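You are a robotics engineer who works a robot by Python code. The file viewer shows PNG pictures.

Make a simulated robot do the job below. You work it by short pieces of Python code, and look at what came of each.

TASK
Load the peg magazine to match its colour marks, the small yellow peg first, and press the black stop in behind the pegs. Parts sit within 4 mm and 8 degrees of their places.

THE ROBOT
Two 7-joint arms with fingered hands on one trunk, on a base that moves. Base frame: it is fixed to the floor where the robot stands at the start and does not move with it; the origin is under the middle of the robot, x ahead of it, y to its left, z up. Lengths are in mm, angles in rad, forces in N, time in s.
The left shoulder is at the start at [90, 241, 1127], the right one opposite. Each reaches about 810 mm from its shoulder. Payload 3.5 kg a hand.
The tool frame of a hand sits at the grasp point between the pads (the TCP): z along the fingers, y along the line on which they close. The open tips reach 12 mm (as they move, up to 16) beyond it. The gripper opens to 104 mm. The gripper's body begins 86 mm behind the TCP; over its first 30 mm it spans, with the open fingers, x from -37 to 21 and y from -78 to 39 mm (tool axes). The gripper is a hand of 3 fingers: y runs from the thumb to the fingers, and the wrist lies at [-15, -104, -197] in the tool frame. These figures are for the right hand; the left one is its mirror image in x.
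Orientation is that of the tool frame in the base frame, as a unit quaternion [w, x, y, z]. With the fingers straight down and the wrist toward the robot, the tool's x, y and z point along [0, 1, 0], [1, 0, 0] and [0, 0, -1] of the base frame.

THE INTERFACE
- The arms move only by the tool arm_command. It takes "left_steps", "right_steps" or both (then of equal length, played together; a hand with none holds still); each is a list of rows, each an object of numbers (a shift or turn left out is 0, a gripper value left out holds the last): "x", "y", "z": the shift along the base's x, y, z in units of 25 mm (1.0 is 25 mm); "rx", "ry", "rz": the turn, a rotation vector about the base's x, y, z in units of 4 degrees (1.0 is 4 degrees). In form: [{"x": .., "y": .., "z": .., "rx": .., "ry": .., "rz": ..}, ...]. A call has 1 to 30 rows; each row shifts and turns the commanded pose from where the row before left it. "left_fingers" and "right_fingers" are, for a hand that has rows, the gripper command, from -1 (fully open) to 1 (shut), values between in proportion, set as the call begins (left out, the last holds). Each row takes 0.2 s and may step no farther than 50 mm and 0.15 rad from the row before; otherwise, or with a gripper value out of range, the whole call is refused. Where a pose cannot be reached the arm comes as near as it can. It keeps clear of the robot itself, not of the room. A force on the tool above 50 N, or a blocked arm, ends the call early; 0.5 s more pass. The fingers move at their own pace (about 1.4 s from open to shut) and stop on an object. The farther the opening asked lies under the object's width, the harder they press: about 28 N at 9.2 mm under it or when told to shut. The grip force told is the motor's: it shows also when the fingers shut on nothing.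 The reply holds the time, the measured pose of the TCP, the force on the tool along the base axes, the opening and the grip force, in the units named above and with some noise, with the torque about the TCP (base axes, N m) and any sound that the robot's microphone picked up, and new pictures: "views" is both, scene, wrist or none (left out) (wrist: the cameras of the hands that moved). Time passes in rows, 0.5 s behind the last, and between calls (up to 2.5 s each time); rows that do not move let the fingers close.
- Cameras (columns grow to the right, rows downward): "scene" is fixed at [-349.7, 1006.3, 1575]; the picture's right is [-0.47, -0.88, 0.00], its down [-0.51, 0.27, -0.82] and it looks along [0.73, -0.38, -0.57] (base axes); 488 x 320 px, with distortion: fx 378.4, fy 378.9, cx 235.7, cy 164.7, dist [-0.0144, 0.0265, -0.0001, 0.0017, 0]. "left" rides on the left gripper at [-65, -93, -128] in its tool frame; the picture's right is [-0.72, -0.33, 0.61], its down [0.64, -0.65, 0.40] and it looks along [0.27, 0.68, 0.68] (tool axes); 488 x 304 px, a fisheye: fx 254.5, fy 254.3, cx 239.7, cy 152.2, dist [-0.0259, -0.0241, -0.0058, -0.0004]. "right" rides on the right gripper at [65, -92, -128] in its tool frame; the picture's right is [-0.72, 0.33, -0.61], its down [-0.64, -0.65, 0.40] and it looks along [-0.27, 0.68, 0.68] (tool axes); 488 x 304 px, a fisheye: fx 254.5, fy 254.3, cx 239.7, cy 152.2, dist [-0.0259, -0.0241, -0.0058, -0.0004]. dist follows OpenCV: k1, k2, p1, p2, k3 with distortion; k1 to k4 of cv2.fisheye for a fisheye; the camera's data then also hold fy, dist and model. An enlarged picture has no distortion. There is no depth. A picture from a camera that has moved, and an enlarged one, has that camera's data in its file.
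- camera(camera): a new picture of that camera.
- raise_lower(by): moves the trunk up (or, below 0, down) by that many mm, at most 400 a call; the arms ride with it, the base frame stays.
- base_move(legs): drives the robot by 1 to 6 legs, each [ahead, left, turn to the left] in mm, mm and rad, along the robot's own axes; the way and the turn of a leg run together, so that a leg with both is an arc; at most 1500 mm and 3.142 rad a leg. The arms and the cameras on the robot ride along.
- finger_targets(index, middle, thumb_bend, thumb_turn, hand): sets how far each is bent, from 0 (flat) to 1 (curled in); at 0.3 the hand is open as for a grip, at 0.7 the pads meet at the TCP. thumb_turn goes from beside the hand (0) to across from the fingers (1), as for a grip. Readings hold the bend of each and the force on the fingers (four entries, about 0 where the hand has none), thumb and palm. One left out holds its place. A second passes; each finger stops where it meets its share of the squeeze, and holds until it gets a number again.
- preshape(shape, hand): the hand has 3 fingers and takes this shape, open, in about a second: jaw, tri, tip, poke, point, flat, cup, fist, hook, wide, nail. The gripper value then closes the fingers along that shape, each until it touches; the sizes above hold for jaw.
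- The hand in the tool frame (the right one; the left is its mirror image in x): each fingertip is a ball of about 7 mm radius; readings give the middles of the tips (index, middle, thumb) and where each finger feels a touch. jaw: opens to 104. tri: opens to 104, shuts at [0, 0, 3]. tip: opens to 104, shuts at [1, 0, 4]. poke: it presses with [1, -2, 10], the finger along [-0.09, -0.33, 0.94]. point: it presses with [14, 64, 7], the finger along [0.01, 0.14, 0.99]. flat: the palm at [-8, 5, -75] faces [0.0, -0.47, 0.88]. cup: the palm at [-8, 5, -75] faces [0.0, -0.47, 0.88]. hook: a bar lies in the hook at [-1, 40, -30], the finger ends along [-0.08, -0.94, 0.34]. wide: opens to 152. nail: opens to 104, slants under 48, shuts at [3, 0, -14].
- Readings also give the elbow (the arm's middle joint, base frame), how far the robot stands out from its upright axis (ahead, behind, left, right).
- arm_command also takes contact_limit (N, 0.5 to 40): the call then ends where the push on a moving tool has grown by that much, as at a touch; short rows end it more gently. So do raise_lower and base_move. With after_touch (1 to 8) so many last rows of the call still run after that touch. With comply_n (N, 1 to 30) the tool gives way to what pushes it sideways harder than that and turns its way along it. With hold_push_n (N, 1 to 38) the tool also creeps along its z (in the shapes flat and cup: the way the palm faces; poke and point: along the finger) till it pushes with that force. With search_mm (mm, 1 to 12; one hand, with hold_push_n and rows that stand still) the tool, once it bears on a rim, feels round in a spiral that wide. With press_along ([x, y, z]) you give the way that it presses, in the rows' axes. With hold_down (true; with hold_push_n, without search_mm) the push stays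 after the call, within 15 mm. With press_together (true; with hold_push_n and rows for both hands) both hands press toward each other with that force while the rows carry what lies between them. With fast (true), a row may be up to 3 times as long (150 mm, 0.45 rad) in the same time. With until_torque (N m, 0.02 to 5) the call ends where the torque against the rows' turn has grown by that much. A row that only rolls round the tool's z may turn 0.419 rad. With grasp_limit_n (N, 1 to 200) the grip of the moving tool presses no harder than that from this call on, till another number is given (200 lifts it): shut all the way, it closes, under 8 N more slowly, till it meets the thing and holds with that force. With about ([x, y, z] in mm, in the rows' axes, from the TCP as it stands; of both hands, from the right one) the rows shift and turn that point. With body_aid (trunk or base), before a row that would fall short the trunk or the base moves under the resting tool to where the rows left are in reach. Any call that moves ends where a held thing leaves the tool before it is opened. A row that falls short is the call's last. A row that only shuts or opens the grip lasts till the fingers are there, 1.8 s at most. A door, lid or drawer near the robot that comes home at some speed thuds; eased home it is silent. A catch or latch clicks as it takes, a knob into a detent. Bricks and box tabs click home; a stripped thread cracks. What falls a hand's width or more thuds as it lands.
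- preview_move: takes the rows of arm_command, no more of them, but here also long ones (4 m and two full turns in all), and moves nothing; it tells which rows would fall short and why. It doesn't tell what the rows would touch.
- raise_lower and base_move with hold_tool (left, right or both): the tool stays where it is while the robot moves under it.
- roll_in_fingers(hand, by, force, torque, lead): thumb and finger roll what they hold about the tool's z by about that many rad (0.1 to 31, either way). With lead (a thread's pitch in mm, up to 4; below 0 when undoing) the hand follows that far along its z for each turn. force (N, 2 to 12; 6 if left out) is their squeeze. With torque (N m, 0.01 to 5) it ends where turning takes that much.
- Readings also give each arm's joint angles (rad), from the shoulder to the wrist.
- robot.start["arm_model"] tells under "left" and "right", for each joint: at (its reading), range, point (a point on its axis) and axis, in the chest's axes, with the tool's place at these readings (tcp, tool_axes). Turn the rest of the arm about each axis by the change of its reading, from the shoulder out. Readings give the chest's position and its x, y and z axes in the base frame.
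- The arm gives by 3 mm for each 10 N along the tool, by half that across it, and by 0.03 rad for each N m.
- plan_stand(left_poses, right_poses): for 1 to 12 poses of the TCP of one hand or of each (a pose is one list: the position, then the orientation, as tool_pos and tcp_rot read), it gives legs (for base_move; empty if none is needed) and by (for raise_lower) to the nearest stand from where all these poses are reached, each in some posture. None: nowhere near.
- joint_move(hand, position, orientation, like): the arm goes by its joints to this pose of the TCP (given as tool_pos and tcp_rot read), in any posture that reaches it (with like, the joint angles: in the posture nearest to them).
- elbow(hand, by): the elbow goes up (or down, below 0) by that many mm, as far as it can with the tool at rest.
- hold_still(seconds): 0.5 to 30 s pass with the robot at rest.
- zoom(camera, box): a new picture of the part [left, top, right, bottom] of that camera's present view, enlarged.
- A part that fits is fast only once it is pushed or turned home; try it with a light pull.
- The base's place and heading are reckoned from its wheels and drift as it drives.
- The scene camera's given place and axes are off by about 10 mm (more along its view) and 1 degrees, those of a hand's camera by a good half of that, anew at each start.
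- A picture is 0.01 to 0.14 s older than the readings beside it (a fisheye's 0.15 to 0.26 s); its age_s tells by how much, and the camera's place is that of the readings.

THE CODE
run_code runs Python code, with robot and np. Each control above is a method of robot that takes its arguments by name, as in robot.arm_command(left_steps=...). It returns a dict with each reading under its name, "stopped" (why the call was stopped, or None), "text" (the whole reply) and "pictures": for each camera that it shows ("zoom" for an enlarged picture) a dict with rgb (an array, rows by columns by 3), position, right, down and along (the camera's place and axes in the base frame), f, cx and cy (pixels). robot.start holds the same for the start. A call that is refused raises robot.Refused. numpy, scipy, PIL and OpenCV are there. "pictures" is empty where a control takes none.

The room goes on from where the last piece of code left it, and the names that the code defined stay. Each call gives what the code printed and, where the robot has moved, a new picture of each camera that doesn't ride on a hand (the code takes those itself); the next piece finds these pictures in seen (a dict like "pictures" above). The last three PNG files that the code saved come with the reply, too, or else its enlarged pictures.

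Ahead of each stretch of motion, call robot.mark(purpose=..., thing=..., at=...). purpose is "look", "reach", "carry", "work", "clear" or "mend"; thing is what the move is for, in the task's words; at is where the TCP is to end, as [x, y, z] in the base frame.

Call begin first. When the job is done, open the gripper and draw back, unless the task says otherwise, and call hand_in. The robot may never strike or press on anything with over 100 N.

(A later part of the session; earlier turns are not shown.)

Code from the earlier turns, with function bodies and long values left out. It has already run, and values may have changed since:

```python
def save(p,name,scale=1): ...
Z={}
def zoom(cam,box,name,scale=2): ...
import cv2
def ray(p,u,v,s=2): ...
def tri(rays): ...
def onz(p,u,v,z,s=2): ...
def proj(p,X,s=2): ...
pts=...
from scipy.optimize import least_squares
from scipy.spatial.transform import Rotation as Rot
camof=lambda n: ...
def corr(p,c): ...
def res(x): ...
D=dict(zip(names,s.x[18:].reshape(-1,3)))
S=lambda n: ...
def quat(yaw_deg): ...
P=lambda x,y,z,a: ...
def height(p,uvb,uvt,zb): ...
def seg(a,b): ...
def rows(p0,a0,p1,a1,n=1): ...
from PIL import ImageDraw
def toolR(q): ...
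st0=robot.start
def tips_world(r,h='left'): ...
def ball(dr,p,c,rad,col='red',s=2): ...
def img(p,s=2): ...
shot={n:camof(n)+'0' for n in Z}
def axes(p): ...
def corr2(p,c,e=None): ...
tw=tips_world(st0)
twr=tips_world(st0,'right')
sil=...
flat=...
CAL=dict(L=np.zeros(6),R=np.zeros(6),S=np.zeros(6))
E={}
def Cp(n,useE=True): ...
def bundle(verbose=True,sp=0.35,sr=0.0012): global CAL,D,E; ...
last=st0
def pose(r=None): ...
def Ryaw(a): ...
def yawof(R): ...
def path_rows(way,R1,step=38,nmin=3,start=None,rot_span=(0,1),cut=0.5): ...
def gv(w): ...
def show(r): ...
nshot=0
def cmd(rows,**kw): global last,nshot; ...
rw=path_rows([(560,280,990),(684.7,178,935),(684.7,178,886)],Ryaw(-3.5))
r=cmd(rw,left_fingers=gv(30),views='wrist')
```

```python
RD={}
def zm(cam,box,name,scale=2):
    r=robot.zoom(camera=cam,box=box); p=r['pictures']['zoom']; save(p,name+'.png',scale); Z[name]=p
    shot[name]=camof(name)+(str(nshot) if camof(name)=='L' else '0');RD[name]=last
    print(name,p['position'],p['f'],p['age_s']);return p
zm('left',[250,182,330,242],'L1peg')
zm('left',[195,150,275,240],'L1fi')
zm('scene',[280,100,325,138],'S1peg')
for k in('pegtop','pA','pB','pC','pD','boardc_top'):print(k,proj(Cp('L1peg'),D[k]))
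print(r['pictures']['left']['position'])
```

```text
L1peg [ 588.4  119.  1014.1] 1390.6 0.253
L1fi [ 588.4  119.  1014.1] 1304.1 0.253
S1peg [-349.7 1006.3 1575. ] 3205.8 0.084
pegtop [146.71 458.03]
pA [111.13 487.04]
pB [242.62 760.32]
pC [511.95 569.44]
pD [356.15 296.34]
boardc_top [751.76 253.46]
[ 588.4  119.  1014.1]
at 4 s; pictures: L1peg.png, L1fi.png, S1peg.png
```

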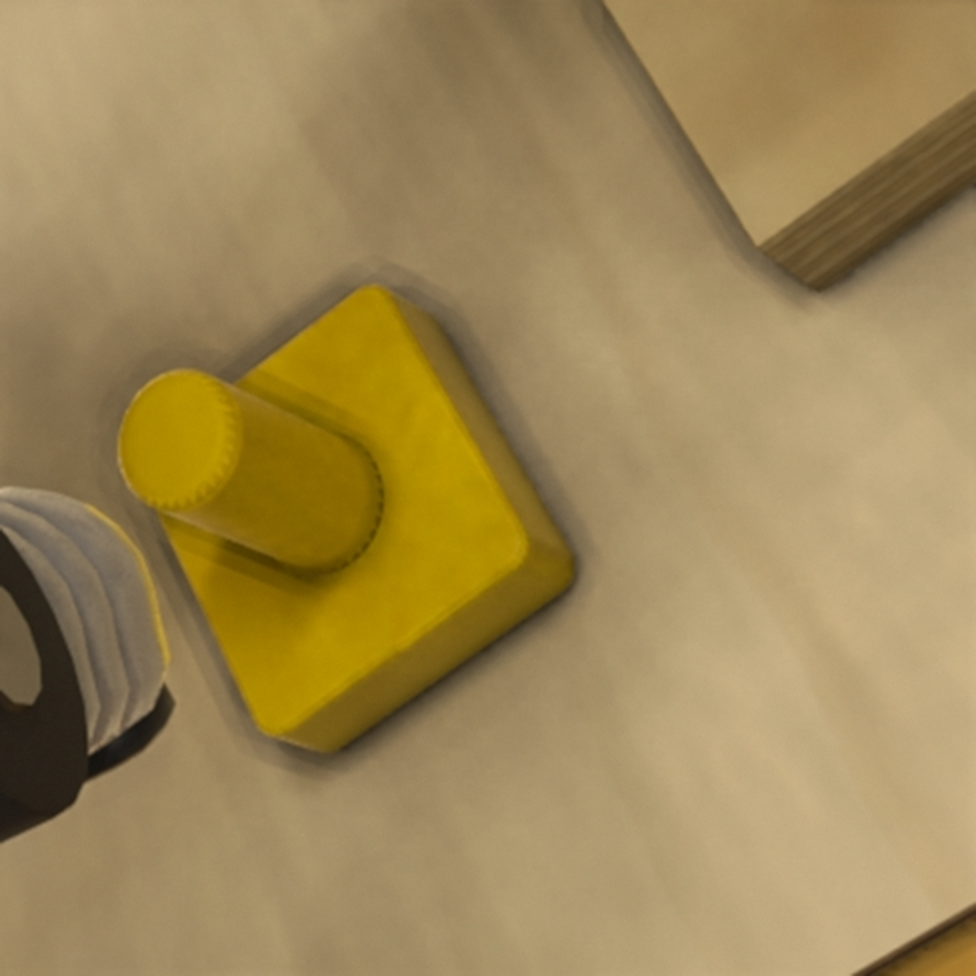

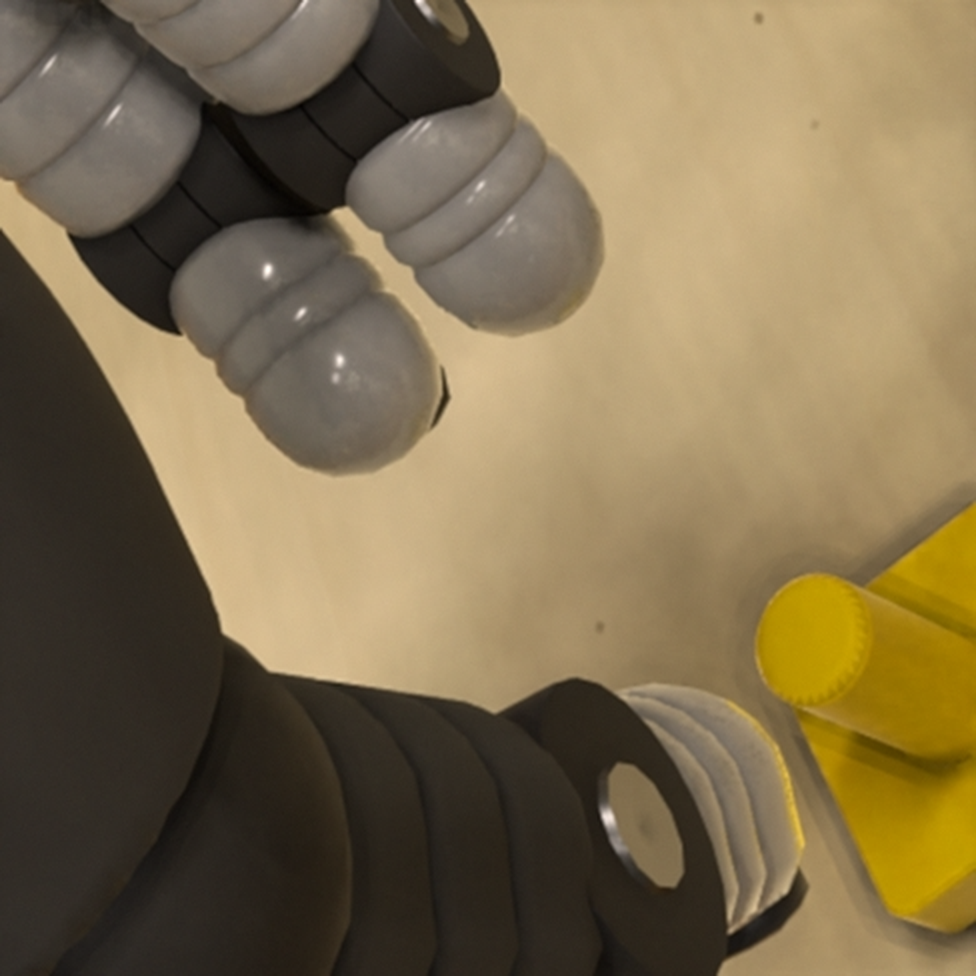

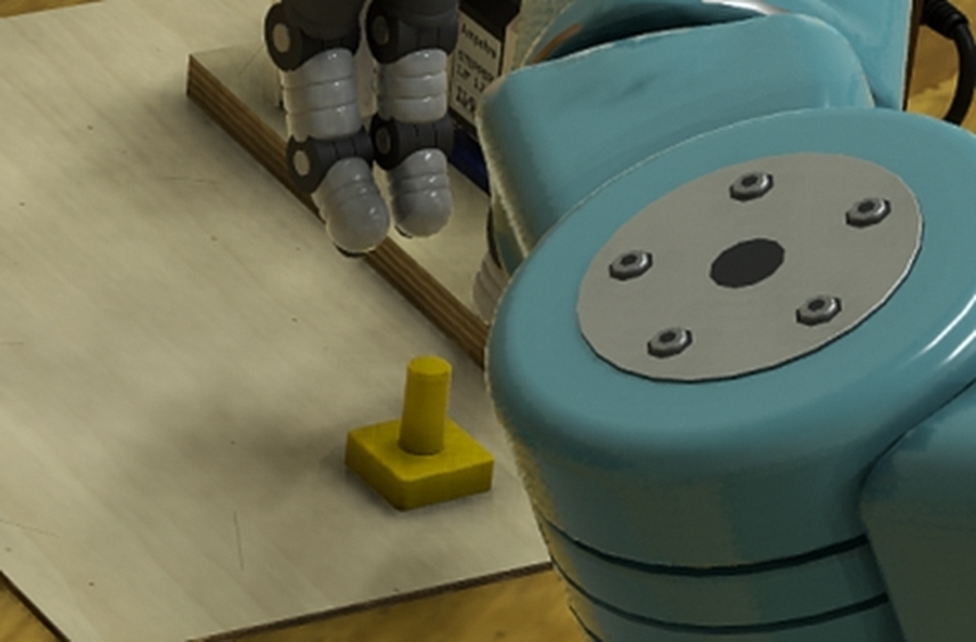

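```python
pts['pegtop'].update(L1peg=(178,438),S1peg=(428,366))
pts['pB']['L1peg']=(270,738);pts['pC']['L1peg']=(528,555);pts['pD']['L1peg']=(377,283)
pts['pBb']['L1peg']=(330,753);pts['pCb']['L1peg']=(575,576)
pts['boardc_top']['L1peg']=(757,246);pts['boardc_bot']['L1peg']=(818,291)
t1=tips_world(last)
sil+=[('L1fi',t1[0],[(604,245),(580,305),(515,335),(470,325),(585,182)]),
      ('L1fi',t1[1],[(345,475),(400,456),(441,385),(285,452),(415,320)]),
      ('L1fi',t1[2],[(660,684),(735,703),(780,755),(802,840)]),
      ('S1peg',t1[1],[(389,222),(358,252),(328,228)]),
      ('S1peg',t1[0],[(452,205),(422,236),(393,212)])]
p=Cp('L1fi')
for uv in[(599,627),(758,17),(814,124)]:
    X=onz(p,*uv,823);print(uv,X,proj(Cp('Lyel'),X),proj(Cp('Ryel'),X))
zm('left',[400,30,470,160],'L1cor')
zm('right',[150,130,200,175],'R1cor')
bundle()
for k in('pegtop','pA','pB','pC','pD','pBb','inA','inB','Glow','Ylow','Gtop','Ytop','whitetop','hex'):print(k,D[k])
```

```text
(599, 627) [717.62 204.37 823.  ] [222.23 631.89] [486.52 343.9 ]
(758, 17) [758.73 158.77 823.  ] [275.73 420.67] [885.12 440.54]
(814, 124) [743.79 160.41 823.  ] [311.65 444.56] [824.59 473.97]
L1cor [ 588.4  119.  1014.1] 459.8 0.253
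R1cor [ 381.4   70.5 1202.1] 1820.4 0.192
cost 45.982967097470386 n 321
L [ 3.    0.04 -3.1 ] [-0.11  0.06  0.33] +- [0.57 0.53 0.79] [0.13 0.15 0.14]
R [2.75 3.73 2.08] [-0.45  0.08  0.14] +- [0.93 0.81 1.28] [0.16 0.19 0.14]
S [-3.69 -6.11 -2.79] [-0.86  0.18  0.17] +- [1.19 1.35 2.43] [0.08 0.06 0.19]
L0 [ 0.12 -0.   -0.1 ] [-0.   -0.02  0.01]
L1 [0.18 0.05 0.8 ] [ 0.04 -0.06 -0.01]
R0 [ 0.04 -0.07  0.05] [-0.01 -0.   -0.02]
('Smach', (560, 556), np.float64(1.4378730573127143))
('S1peg', (358, 252), np.float64(2.058128976020976))
('S1peg', (422, 236), np.float64(1.9897135266752226))
pegtop [686.6  178.04 849.74]
pA [699.27 190.19 829.19]
pB [675.1  191.31 829.06]
pC [672.98 166.75 829.41]
pD [697.73 164.87 829.21]
pBb [675.37 191.17 820.35]
inA [427.33 287.3  829.48]
inB [403.84 273.87 829.87]
Glow [417.72 233.64 822.89]
Ylow [470.88 143.84 822.87]
Gtop [447.18 251.3  834.85]
Ytop [500.55 161.31 834.85]
whitetop [293.77 845.11 853.43]
hex [454.89 831.55 823.39]
at 4 s; pictures: L1cor.png, R1cor.png
```

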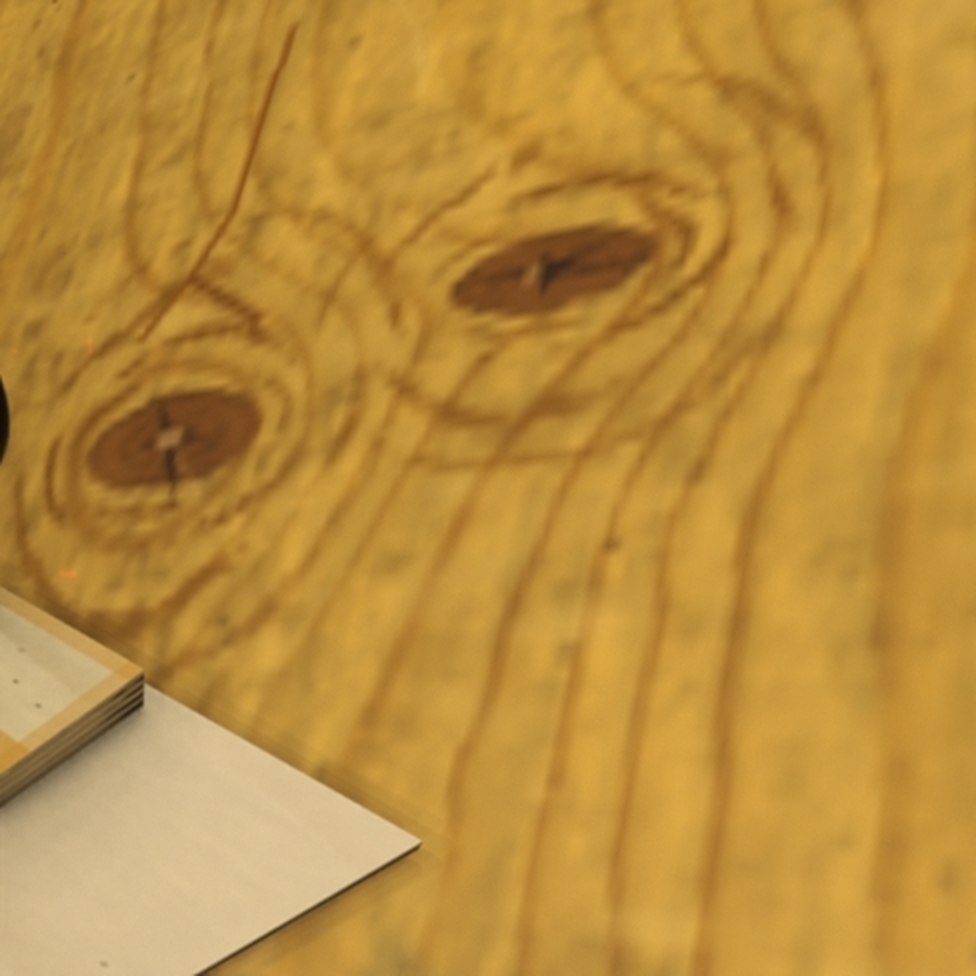

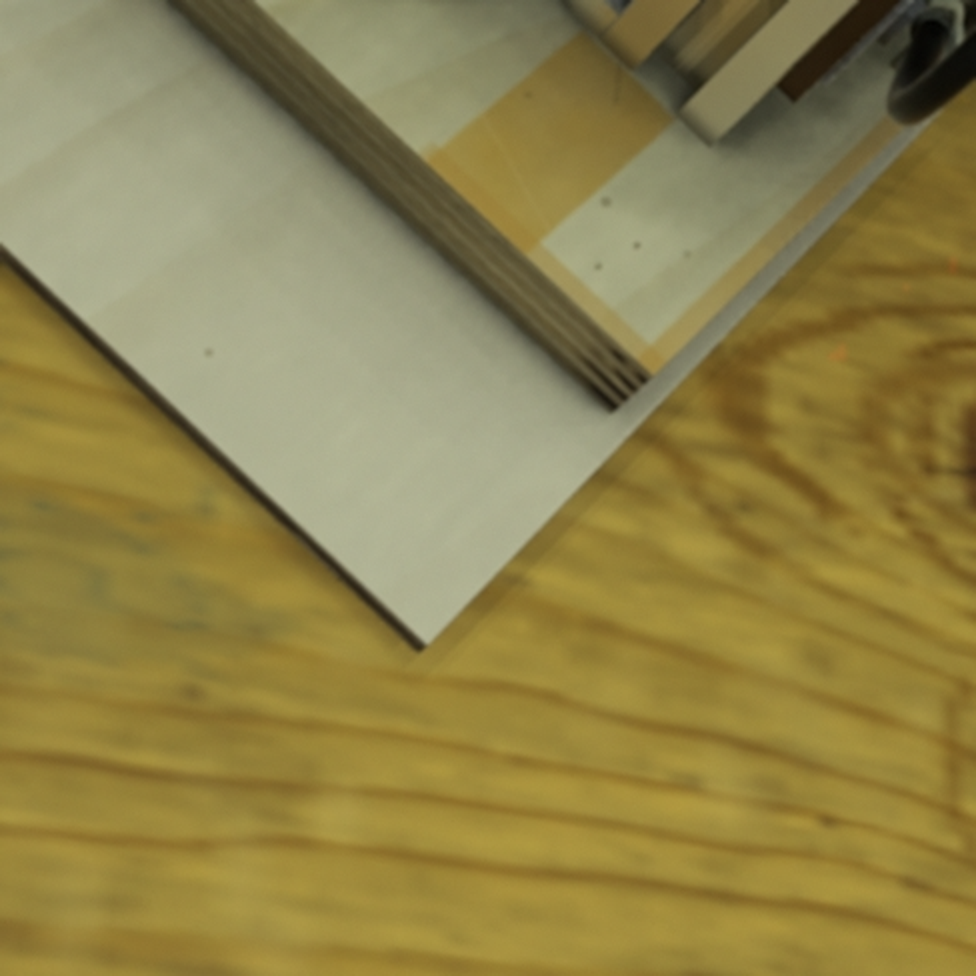

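```python
old=Z['L1peg']
r2=robot.hold_still(seconds=0.5);show(r2)
p=robot.zoom(camera='left',box=[250,182,330,242])['pictures']['zoom'];print(p['position'],p['along'],old['along'],p['age_s'])
g=lambda q:cv2.cvtColor(q['rgb'],cv2.COLOR_RGB2GRAY).astype(np.float32)
print(cv2.phaseCorrelate(g(old)[:,100:],g(p)[:,100:]))
c=robot.camera(camera='left')['pictures']['left']
print(cv2.phaseCorrelate(g(r['pictures']['left'])[:,270:440],g(c)[:,270:440]))
save(p,'a.png',2)
q=Cp('S1peg');im=img(q);dr=ImageDraw.Draw(im)
for c in t1: ball(dr,q,c,7,'lime')
im.save('o.png')
```

```text
stop: None | t 4.3 pos [685.2 177.1 886.5] yaw -3.65 z axis [-0.0029, -0.0027, -1.0] F [0.1, 0.2, 0.5] T [-0.01, 0.0, -0.01] w 31.2 gf 0.1 
 tips [[-5.8, 22.3, 4.1], [11.7, 21.4, 3.8], [-0.3, -23.6, 2.8]] [0.0, 0.0, 0.0, 0.0, 0.0, 0.0] base [2.1, 3.1, 0.003]
[ 588.3  119.4 1014.3] [ 0.7   0.22 -0.68] [ 0.7   0.22 -0.68] 0.227
((-0.1205228766520463, -0.12523034553933599), 0.3231471142959595)
((0.6977907079101016, -0.922131726285528), 0.29236935204929776)
at 4 s; pictures: scene, a.png, o.png
```

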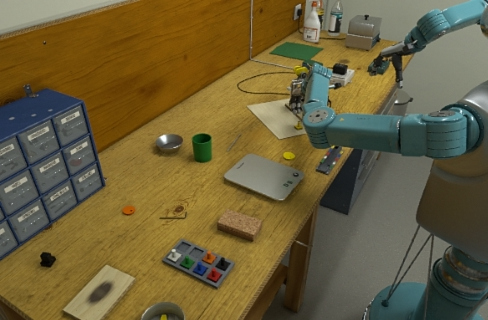

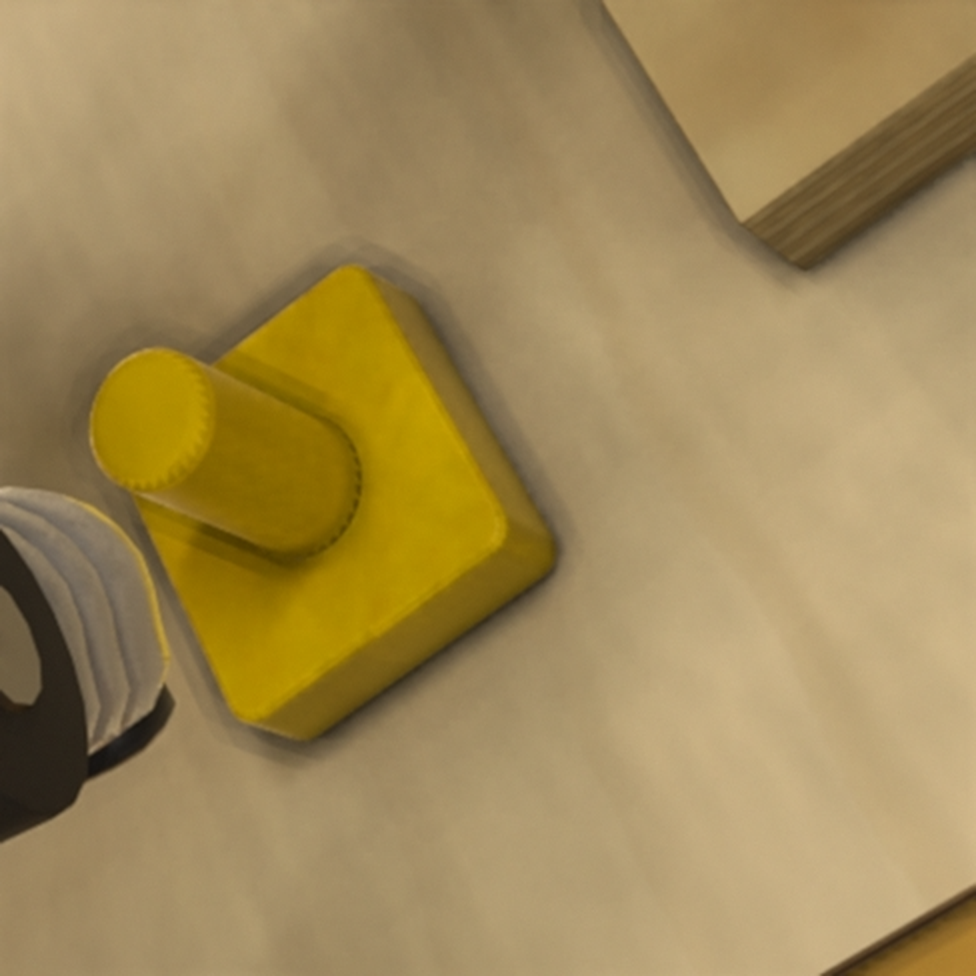

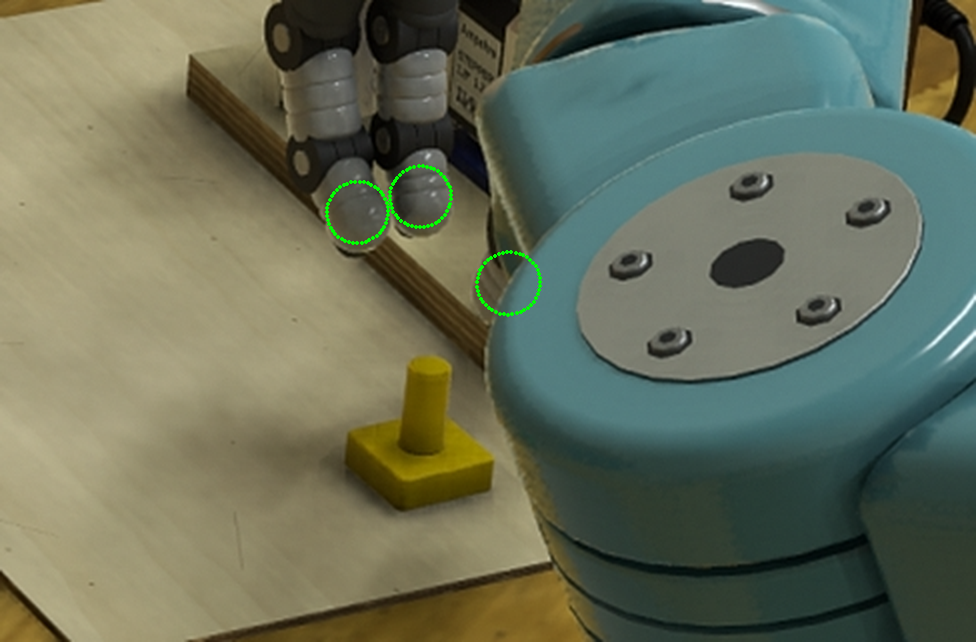

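```python
last=r2
zm('left',[250,182,330,242],'L1peg')
zm('left',[400,30,470,160],'L1cor')
zm('left',[195,150,275,240],'L1fi2')
zm('scene',[280,100,325,138],'S1peg')
```

```text
L1peg [ 588.3  119.4 1014.3] 1390.6 0.227
L1cor [ 588.3  119.4 1014.3] 459.8 0.227
L1fi2 [ 588.3  119.4 1014.3] 1304.1 0.227
S1peg [-349.7 1006.3 1575. ] 3205.8 0.092
at 4 s; pictures: L1cor.png, L1fi2.png, S1peg.png
```

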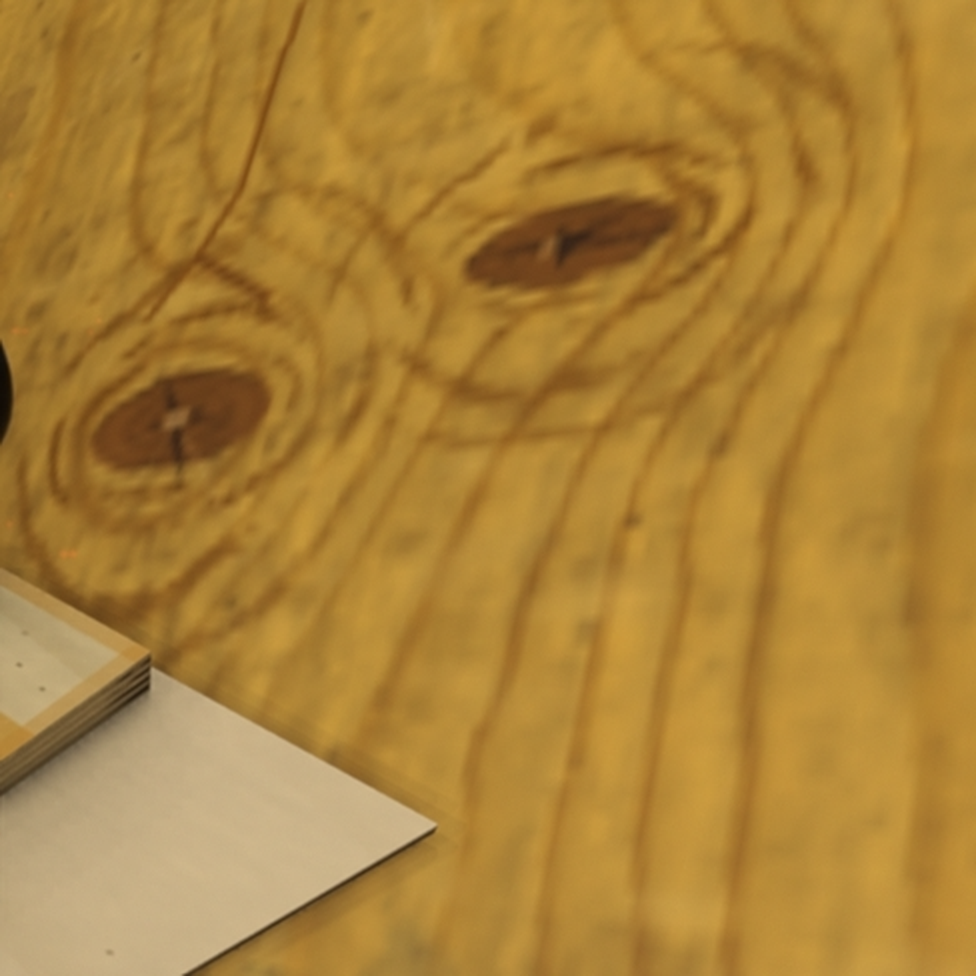

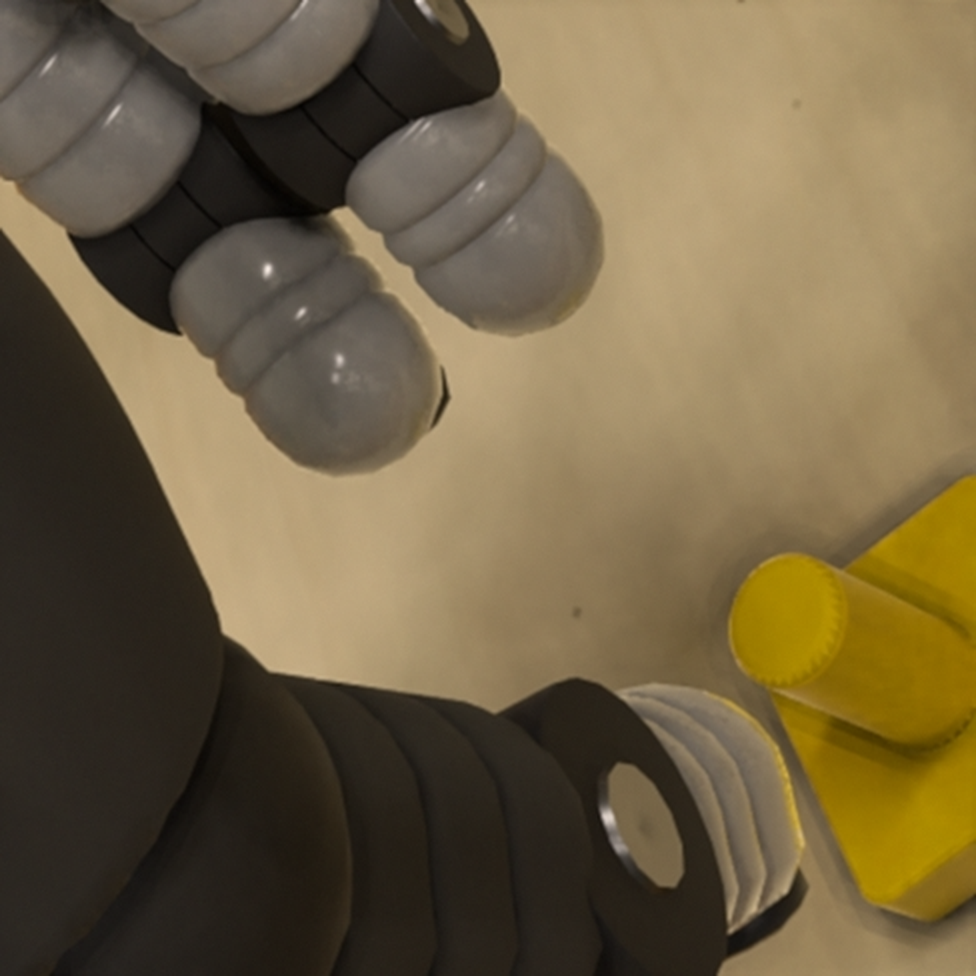

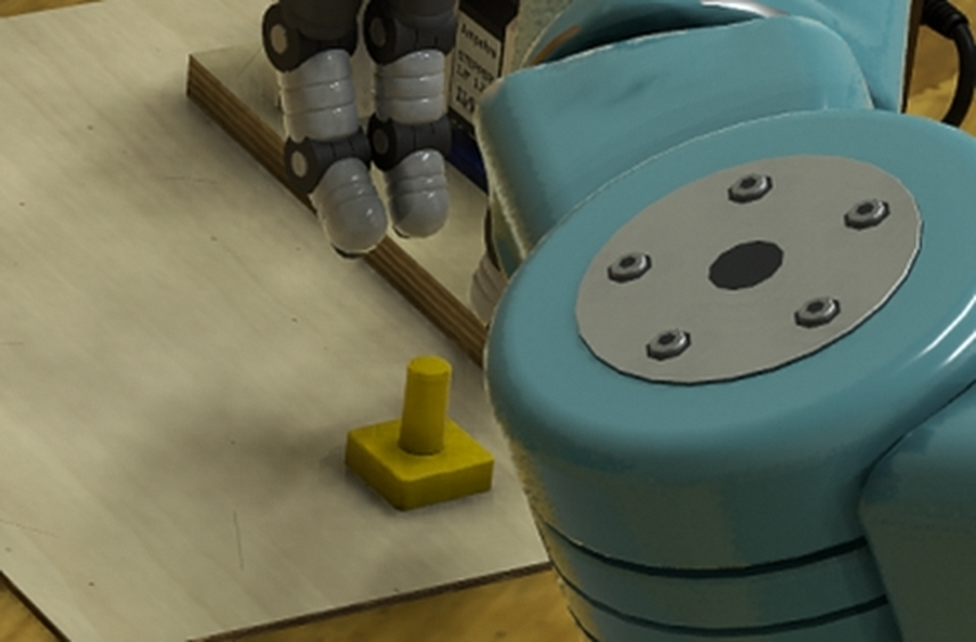

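```python
pts['pegtop'].update(L1peg=(151,417),S1peg=(428,366))
pts['pB']['L1peg']=(243,721);pts['pC']['L1peg']=(506,536);pts['pD']['L1peg']=(356,263)
pts['pBb']['L1peg']=(305,742);pts['pCb']['L1peg']=(556,560)
pts['boardc_top']['L1peg']=(742,222);pts['boardc_bot']['L1peg']=(806,269)
pts['dot1']=dict(L1fi2=(577,612),Lyel=(208,643),Ryel=(473,327),S1peg=(232,441))
pts['dot3']=dict(L1fi2=(796,103),Lyel=(301,451),Ryel=(822,463))
pts['dot2']=dict(Lyel=(264,426),Ryel=(884,429),S1peg=(294,319))
pts['shc']=dict(L1cor=(436,826),R1cor=(426,645))
pts['bc2']=dict(L1cor=(151,654),R1cor=(652,376))
pts['dot4']=dict(L1cor=(109,952),R1cor=(208,352))
pts['dot5']=dict(L1cor=(42,689),R1cor=(598,266))
pts['knot']=dict(L1cor=(177,418),Rmach=(570,868))
flat.append(['dot1','dot2','dot3','shc','dot4','boardc_bot'])
t1=tips_world(last)
sil[-2:]=[('S1peg',t1[1],[(386,223),(356,253),(326,229)]),('S1peg',t1[0],[(449,206),(419,237),(390,213)])]
bundle()
for k in('pegtop','pA','pB','pC','pD','pBb','dot1','shc','knot','inA','inB','Glow','Ylow','Gtop','Ytop','whitetop','hex'):print(k,D[k])
```

```text
cost 37.84538913143406 n 367
L [ 3.22  0.75 -2.79] [0.05 0.03 0.26] +- [0.46 0.42 0.66] [0.11 0.12 0.11]
R [2.57 4.02 1.79] [-0.33  0.16  0.2 ] +- [0.86 0.74 1.15] [0.14 0.17 0.12]
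S [-3.4  -3.81 -1.03] [-0.71  0.17  0.22] +- [1.14 1.22 2.05] [0.06 0.05 0.16]
L0 [ 0.17  0.03 -0.07] [ 0.02 -0.04  0.01]
L1 [-0.2  -0.07  0.18] [-0.01  0.01 -0.  ]
R0 [ 0.13 -0.09  0.15] [-0.01 -0.03 -0.01]
('Smach', (560, 556), np.float64(1.3332892334753446))
('Rmach', (748, 828), np.float64(-0.9801097372187115))
('Rmach', (785, 843), np.float64(-0.9745194054627078))
pegtop [687.03 178.13 851.38]
pA [699.64 190.15 830.8 ]
pB [675.55 191.44 830.73]
pC [673.36 166.76 831.  ]
pD [698.17 164.84 830.84]
pBb [675.41 191.32 822.29]
dot1 [721.02 207.02 822.2 ]
shc [625.01  22.16 822.03]
knot [709.82 -31.38 819.6 ]
inA [428.07 287.26 830.17]
inB [404.6  273.86 830.51]
Glow [418.52 233.6  823.58]
Ylow [471.63 143.84 823.61]
Gtop [447.92 251.25 835.56]
Ytop [501.26 161.29 835.6 ]
whitetop [294.92 844.33 853.3 ]
hex [455.85 830.71 823.74]
at 4 s; pictures: none, as the robot has not moved
```

```python
ZERO=dict(x=0,y=0,z=0)
GO=np.array([2.6,0.5,0])
def tcp_for(stem_xy,z,yaw,go=None):
    go=GO if go is None else go
    o=Ryaw(yaw)@go;return np.array([stem_xy[0]-o[0],stem_xy[1]-o[1],z])
p=Cp('L1peg');a=[onz(p,*uv,830.8) for uv in[(143,520),(228,705),(390,312),(495,505),(225,358),(335,272)]]
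print(seg(a[0],a[1]),seg(a[2],a[3]),seg(a[4],a[5]))
b=[onz(p,*uv,822.8) for uv in[(325,731),(545,574)]];print(seg(*b))
T=tcp_for((686.8,178.2),848.4,-4.2)
robot.mark(purpose='reach',thing='small yellow peg',at=T.tolist())
cmd(path_rows([T],Ryaw(-4.2),step=14)+[ZERO]);
```

```text
(np.float64(16.3), np.float64(175.7)) (np.float64(17.4), np.float64(174.8)) (np.float64(11.4), np.float64(-93.7))
(np.float64(21.1), np.float64(-94.1))
stop: None | t 5.6 pos [684.4 177.1 847.9] yaw -4.30 z axis [-0.0029, -0.0027, -1.0] F [-1.0, 1.3, -0.7] T [0.02, 0.0, 0.0] w 31.2 gf 0.0 
 tips [[-5.8, 22.3, 4.1], [11.7, 21.4, 3.8], [-0.3, -23.6, 2.8]] [0.1, 0.0, 0.0, 0.1, 0.1, 0.0] base [2.1, 3.1, 0.003]
at 6 s; pictures: scene
```

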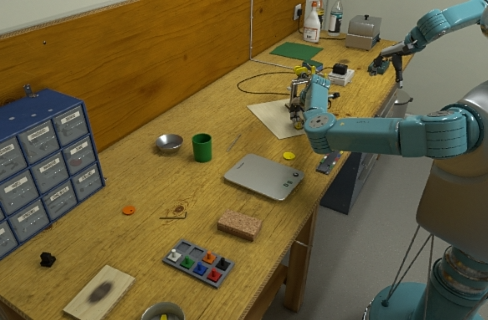

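```python
zm('left',[205,160,285,230],'L2')
p=Cp('L2');im=img(p);dr=ImageDraw.Draw(im)
for c in tips_world(last): ball(dr,p,c,7,'lime')
for k in('pegtop','pA','pB','pC','pD','pBb','pCb'):
    u=proj(p,D[k]);dr.ellipse([u[0]-3,u[1]-3,u[0]+3,u[1]+3],fill='red')
im.save('L2.png')
pp,R=pose();print(R.T@(D['pegtop']-pp))
```

```text
L2 [588.3 118.3 978.6] 1482.1 0.256
[ 1.21  2.53 -3.49]
at 6 s; pictures: L2.png
```

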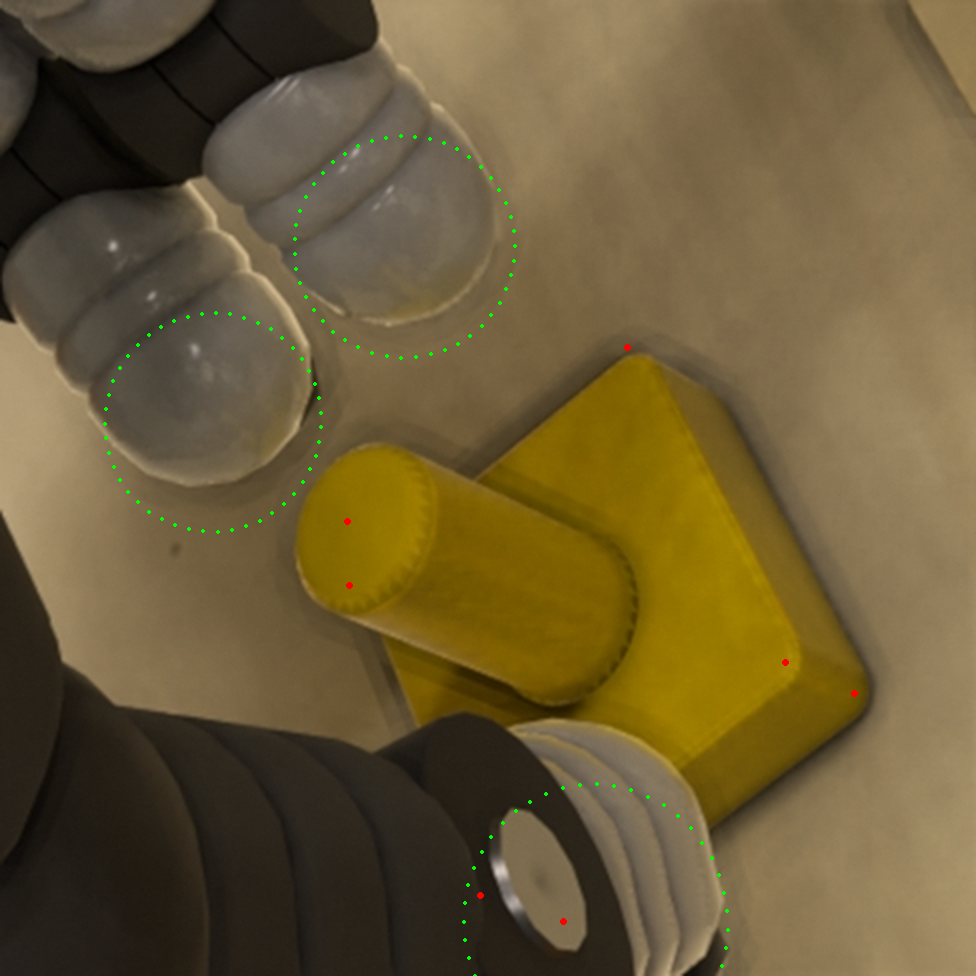

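```python
print(last['text'])
rr=robot.zoom(camera='left',box=[205,160,285,230]);print(rr['text'],rr['taken'],rr['pictures']['zoom']['position'])
last=robot.hold_still(seconds=0.5);show(last);print(last['left_joint angles'],last['chest position'],last['left_tcp_rot'])
zm('left',[205,160,285,230],'L2')
p=Cp('L2');im=img(p);dr=ImageDraw.Draw(im)
for c in tips_world(last): ball(dr,p,c,7,'lime')
for k in('pegtop','pA','pB','pC','pD','pBb','pCb'):
    u=proj(p,D[k]);dr.ellipse([u[0]-3,u[1]-3,u[0]+3,u[1]+3],fill='red')
im.save('L2.png')
pp,R=pose();print(R.T@(D['pegtop']-pp),R.T@(Z['L2']['position']-pp))
```

```text
t: 5.6
left_tool_pos: [684.4, 177.1, 847.9]
left_tcp_rot: [0.0, 0.733, 0.68, -0.002]
left_contact_force: [-1.0, 1.3, -0.7]
left_ft_torque: [0.02, 0.0, 0.0]
left_grip_width: 31.2
left_grip_force: 0.0
left_shape: jaw
left_bend: [0.59, 0.59, 0.58, 1.0]
left_finger forces: [0.1, 0.0, 0.0, 0.1, 0.1, 0.0]
left_fingertips: [[-5.8, 22.3, 4.1], [11.7, 21.4, 3.8], [-0.3, -23.6, 2.8]]
left_joint angles: [1.353, 0.476, -1.122, 1.272, 0.761, -1.164, 0.674]
left_elbow: [348.4, 356.0, 1029.1]
right_tool_pos: [474.2, 3.7, 1072.2]
right_tcp_rot: [0.0, 0.707, 0.707, 0.0]
right_contact_force: [-0.1, -0.1, -0.1]
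right_ft_torque: [0.03, 0.03, 0.03]
right_grip_width: 103.4
right_grip_force: 0.0
right_shape: jaw
right_bend: [0.3, 0.3, 0.3, 0.97]
right_finger forces: [0.0, 0.1, 0.0, 0.0, 0.0, 0.1]
right_fingertips: [[6.0, 57.1, 3.6], [-11.3, 59.1, 4.8], [-0.5, -59.3, 1.9]]
right_joint angles: [2.332, 0.257, -1.663, 1.881, -1.681, 1.487, -1.508]
right_elbow: [344.2, -290.2, 1283.0]
left joints allow a turn about the tool's z of: [1.047, -1.222]
trunk travel left (down, up): [-225.0, 529.0]
robot x, y, heading: [2.1, 3.1, 0.003]
stands out: [745.0, 240.0, 433.0, 342.0]
chest position: [70.1, 1.5, 1130.7]
chest axes: [[0.9807, 0.0, -0.1953], [0.0, 1.0, 0.0], [0.1953, 0.0, 0.9807]]
Traceback (most recent call last):
  File "code22", line 2, in <module>
    rr=robot.zoom(camera='left',box=[205,160,285,230]);print(rr['text'],rr['taken'],rr['pictures']['zoom']['position'])
                                                                        ~~^^^^^^^^^
KeyError: 'taken'
at 6 s; pictures: 054_zoom.png
```

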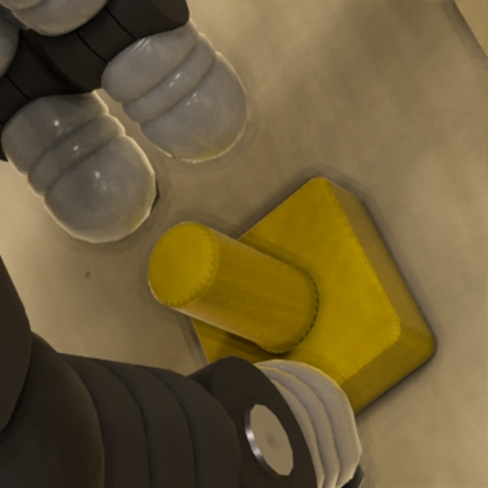

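```python
rr=robot.zoom(camera='left',box=[205,160,285,230]);print(rr['text'],rr['pictures']['zoom']['position'])
rr=robot.camera(camera='left');print(rr['text'],rr['taken'],rr['pictures']['left']['position'])
last=robot.hold_still(seconds=0.5);show(last);print(last['left_joint angles'],last['chest position'],last['left_tcp_rot'])
zm('left',[205,160,285,230],'L2')
p=Cp('L2');im=img(p);dr=ImageDraw.Draw(im)
for c in tips_world(last): ball(dr,p,c,7,'lime')
for k in('pegtop','pA','pB','pC','pD','pBb','pCb'):
    u=proj(p,D[k]);dr.ellipse([u[0]-3,u[1]-3,u[0]+3,u[1]+3],fill='red')
im.save('L2.png')
pp,R=pose();print(R.T@(D['pegtop']-pp),R.T@(Z['L2']['position']-pp))
```

```text
5.82 times; it has an f, cx and cy of its own [588.3 118.3 978.6]
taken  [588.3 118.3 978.6]
stop: None | t 6.1 pos [684.4 177.  848.2] yaw -4.30 z axis [-0.0029, -0.0027, -1.0] F [0.2, -0.2, 0.4] T [0.01, 0.02, 0.0] w 31.2 gf 0.1 
 tips [[-5.8, 22.3, 4.1], [11.7, 21.4, 3.8], [-0.3, -23.6, 2.8]] [0.1, 0.0, 0.1, 0.0, 0.0, 0.0] base [2.1, 3.1, 0.003]
[1.353, 0.476, -1.122, 1.274, 0.761, -1.164, 0.674] [70.1, 1.5, 1130.8] [0.0, 0.733, 0.68, -0.002]
L2 [588.2 118.3 978.8] 1482.1 0.231
[ 1.31  2.53 -3.19] [ -66.12  -91.89 -130.16]
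at 6 s; pictures: scene, L2.png
```

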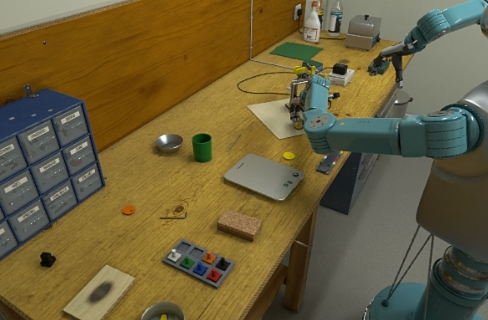

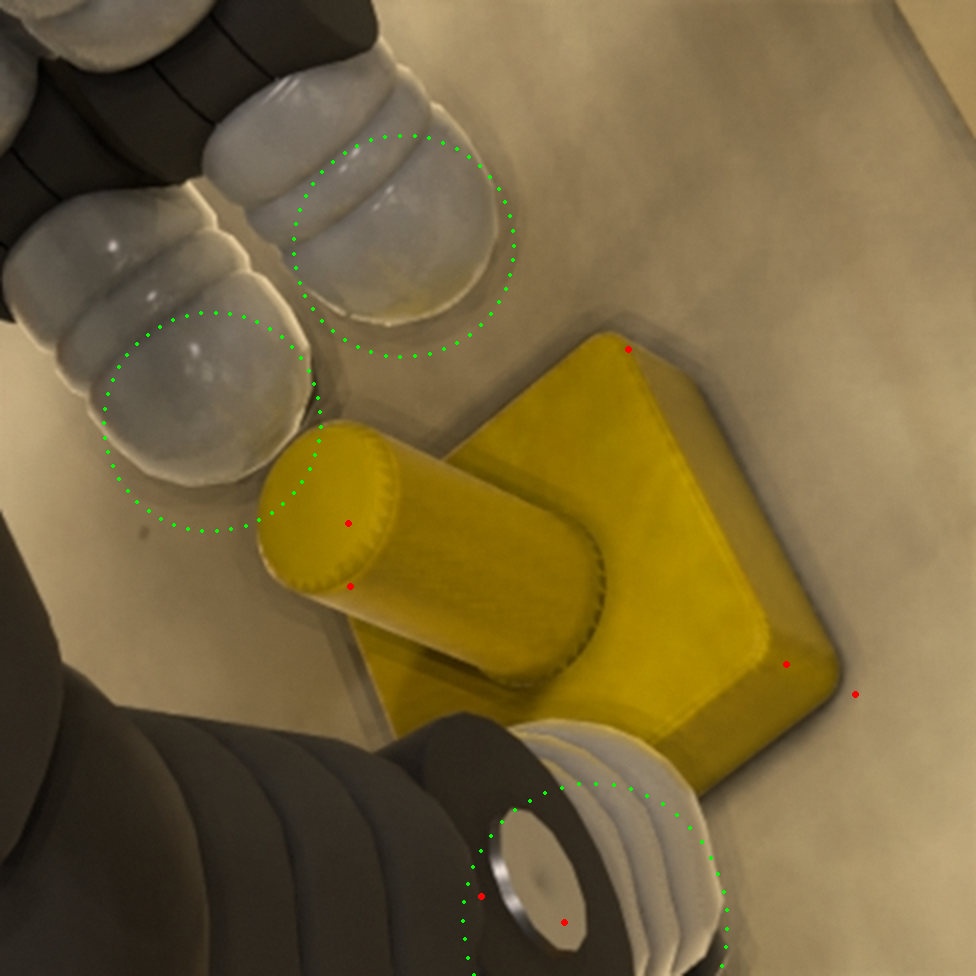

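```python
p0_,R0_=pose(st0);A0=axes(Z['Lyel']);Act=R0_.T@A0;tct=R0_.T@(Z['Lyel']['position']-p0_)
def implied(p):
    R=axes(p)@Act.T;return p['position']-R@tct,R
M=robot.start['arm_model']['left']
def fk(r):
    q=np.array(r['left_joint angles'])-M['at'];p=np.array(M['tcp']);R=np.array(M['tool_axes']).T
    for i in range(6,-1,-1):
        a=np.array(M['axis'][i]);Q=Rot.from_rotvec(a/np.linalg.norm(a)*q[i]).as_matrix();o=np.array(M['point'][i])
        p=o+Q@(p-o);R=Q@R
    C=np.array(r['chest axes']).T
    return np.array(r['chest position'])+C@p,C@R
RD['Lyel']=st0
for n in('Lyel','L1peg','L2'):
    pi,Ri=implied(Z[n]);pp,R=pose(RD[n]);pf,Rf=fk(RD[n])
    print(n,'read',pp,RD[n]['left_tcp_rot'],'cam',pi,np.degrees(Rot.from_matrix(Ri@R.T).as_rotvec()),'fk',pf,np.degrees(Rot.from_matrix(Rf@R.T).as_rotvec()))
    print('   abs cam',np.round(Ri[:,2],4).tolist(),yawof(Ri))
```

```text
Lyel read [ 316.9  471.8 1136.9] [0.0, 0.707, 0.708, 0.001] cam [ 316.9  471.8 1136.9] [ 0.  0. -0.] fk [ 316.01  472.87 1136.89] [-0.06 -0.01 -0.09]
   abs cam [0.0014, 0.0014, -1.0] 0.08092618843545168
L1peg read [685.2 177.1 886.5] [0.0, 0.729, 0.684, -0.002] cam [685.41 177.75 884.87] [ 0.09 -0.14  0.05] fk [683.95 180.07 886.38] [-0.02 -0.01 -0.  ]
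   abs cam [-0.0005, -0.0011, -1.0] -3.6032099793603654
L2 read [684.4 177.  848.2] [0.0, 0.733, 0.68, -0.002] cam [685.88 175.82 849.42] [ 0.16 -0.13  0.12] fk [684.7  177.31 848.87] [-0.   -0.07  0.02]
   abs cam [-0.0006, 0.0001, -1.0] -4.180779059541356
at 6 s; pictures: none, as the robot has not moved
```

```python
print(tct,Act)
TC=np.array([-65.,-93.,-128.])
PR={}
def fixpose(n,cmdpos=None):
    p=Z[n]
    if 'raw' not in p: p['raw']=p['position'].copy()
    R=axes(p)@Act.T;pi=p['raw']-R@TC;pp,_=pose(RD[n])
    pa=(pi+pp)/2 if cmdpos is None else (pi+pp+np.array(cmdpos))/3
    p['position']=pa+R@TC;PR[n]=(pa,R)
def tipsw(n):
    pa,R=PR[n];return pa+np.array(RD[n]['left_fingertips'])@R.T
for n in Z:
    if camof(n)=='L':
        Z[n]=dict(Z[n])
        if shot[n]=='L0':RD[n]=st0
        fixpose(n,{'L1':(684.7,178,886),'L2':(685.8,176.1,848.2)}.get(shot[n]))
a=tipsw('Lfi');sil[0]=('Lfi',a[1],sil[0][2]);sil[1]=('Lfi',a[0],sil[1][2]);sil[2]=('Lth',a[2],sil[2][2])
sil[3]=('Smach',a[1],sil[3][2]);sil[4]=('Smach',a[0],sil[4][2]);sil[5]=('Smach',a[2],sil[5][2])
a=tipsw('L1fi2')
for i,j in((8,0),(9,1),(10,2)): sil[i]=('L1fi2',a[j],sil[i][2])
sil[11]=('S1peg',a[1],sil[11][2]);sil[12]=('S1peg',a[0],sil[12][2])
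pts['pegtop']['L2']=(328,503);pts['pD']['L2']=(614,331);pts['pC']['L2']=(769,645);pts['pCb']['L2']=(841,681);pts['dot1']['L2']=(144,533)
bundle(sp=0.7,sr=0.0017)
def toolpose(n):
    pa,R=PR[n];e=E.get(shot[n],np.zeros(6));Q=Rot.from_rotvec(e[3:]).as_matrix();c=Z[n]['position']
    return c+e[:3]+Q@(pa-c),Q@R
pp,R=toolpose('L2');print(pp,yawof(R),R.T@(D['pegtop']-pp))
for k in('pegtop','pA','pB','pC','pD','pBb','dot1','shc','knot','inA','inB','Glow','Ylow','Gtop','Ytop','whitetop','hex'):print(k,D[k])
```

```text
[ -64.49  -93.31 -129.32] [[-0.72  0.64  0.27]
 [-0.33 -0.65  0.68]
 [ 0.61  0.4   0.68]]
cost 35.80429019341038 n 383
L [ 2.38  1.41 -2.88] [0.1  0.04 0.27] +- [0.5  0.49 0.74] [0.13 0.13 0.13]
R [2.67 3.72 1.2 ] [-0.39  0.09  0.24] +- [0.89 0.79 1.39] [0.17 0.19 0.15]
S [-2.96 -4.67 -0.04] [-0.72  0.14  0.25] +- [1.16 1.25 2.47] [0.06 0.06 0.17]
L0 [ 0.27 -0.07 -0.02] [ 0.03 -0.05  0.02]
L1 [-0.34 -0.    0.49] [ 0.01  0.02 -0.02]
L2 [ 0.    0.08 -0.39] [-0.03  0.01  0.01]
R0 [ 0.47 -0.06  0.45] [-0.   -0.03 -0.02]
('pCb', 'Ryel', array([-4.57, -1.18]))
('Smach', (560, 556), np.float64(1.1898867181534154))
('Rmach', (785, 843), np.float64(-1.0735241859467362))
('L1fi2', (660, 684), np.float64(1.0404093511523218))
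[685.24 176.53 848.62] -4.169463208409264 [ 2.29  1.5  -3.25]
pegtop [686.9  178.7  851.87]
pA [699.49 190.71 831.31]
pB [675.38 192.04 831.25]
pC [673.23 167.35 831.53]
pD [697.98 165.37 831.31]
pBb [675.22 191.92 822.83]
dot1 [720.88 207.61 822.8 ]
shc [624.6   22.73 822.62]
knot [709.25 -30.79 820.35]
inA [427.93 287.98 830.98]
inB [404.49 274.62 831.33]
Glow [418.36 234.44 824.32]
Ylow [471.47 144.68 824.29]
Gtop [447.76 252.03 836.33]
Ytop [501.08 162.08 836.32]
whitetop [295.39 844.02 853.88]
hex [456.06 830.44 824.35]
at 6 s; pictures: none, as the robot has not moved
```

```python
def settle():
    global last
    last=robot.hold_still(seconds=0.5);show(last)
cmd([ZERO]*3,left_fingers=1,grasp_limit_n=20);settle()
zm('left',[205,160,285,230],'L3');fixpose('L3')
print(last['text'])
```

```text
stop: None | t 8.5 pos [684.5 176.  849.1] yaw -4.30 z axis [-0.0015, -0.0014, -1.0] F [0.7, 1.2, 0.5] T [0.01, -0.03, 0.01] w 2.3 gf 13.9 
 tips [[-6.1, 4.1, 2.7], [10.5, 6.6, 4.3], [-1.5, -8.3, 2.7]] [8.4, 8.9, 0.1, 0.0, 10.6, 0.0] base [2.1, 3.1, 0.003]
   left_touch: [[-2.6, 2.5, 2.9], [7.0, 4.2, 3.6], [1.3, -2.8, 2.5]]
stop: None | t 9.0 pos [684.5 176.  849.1] yaw -4.30 z axis [-0.0015, -0.0014, -1.0] F [0.1, 0.3, 0.1] T [0.01, 0.03, -0.03] w 2.0 gf 13.7 
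 tips [[-6.1, 4.1, 2.7], [10.5, 6.6, 4.3], [-1.5, -8.3, 2.7]] [8.4, 9.0, 0.0, 0.1, 10.5, 0.0] base [2.1, 3.1, 0.003]
   left_touch: [[-1.7, 1.6, 3.3], [6.7, 4.1, 4.1], [0.9, -2.9, 2.0]]
L3 [587.9 119.3 977.8] 1482.1 0.23
t: 9.0
left_tool_pos: [684.5, 176.0, 849.1]
left_tcp_rot: [0.0, 0.733, 0.68, -0.001]
left_contact_force: [0.1, 0.3, 0.1]
left_mean force: [-0.31, 0.14, 0.76]
left_ft_torque: [0.01, 0.03, -0.03]
left_grip_width: 2.0
left_grip_force: 13.7
left_shape: jaw
left_bend: [0.71, 0.7, 0.68, 1.0]
left_finger forces: [8.4, 9.0, 0.0, 0.1, 10.5, 0.0]
left_fingertips: [[-6.1, 4.1, 2.7], [10.5, 6.6, 4.3], [-1.5, -8.3, 2.7]]
left_touch: [[-1.7, 1.6, 3.3], [6.7, 4.1, 4.1], [0.9, -2.9, 2.0]]
left_joint angles: [1.353, 0.476, -1.122, 1.274, 0.761, -1.166, 0.674]
left_elbow: [348.4, 356.0, 1029.1]
right_tool_pos: [474.1, 3.7, 1072.2]
right_tcp_rot: [0.0, 0.707, 0.707, 0.0]
right_contact_force: [0.2, 0.6, -0.1]
right_mean force: [0.09, 0.38, 0.04]
right_ft_torque: [-0.01, 0.0, 0.0]
right_grip_width: 103.4
right_grip_force: 0.1
right_shape: jaw
right_bend: [0.3, 0.3, 0.3, 0.97]
right_finger forces: [0.1, 0.1, 0.1, 0.1, 0.0, 0.1]
right_fingertips: [[6.0, 57.1, 3.6], [-11.3, 59.1, 4.8], [-0.5, -59.3, 1.9]]
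right_joint angles: [2.332, 0.257, -1.663, 1.881, -1.681, 1.487, -1.508]
right_elbow: [344.2, -290.2, 1283.0]
trunk travel left (down, up): [-225.0, 529.0]
robot x, y, heading: [2.1, 3.1, 0.003]
stands out: [732.0, 240.0, 433.0, 342.0]
chest position: [70.0, 1.5, 1130.8]
chest axes: [[0.9808, 0.0, -0.1952], [0.0, 1.0, 0.0], [0.1952, 0.0, 0.9808]]
at 9 s; pictures: scene, L3.png
```

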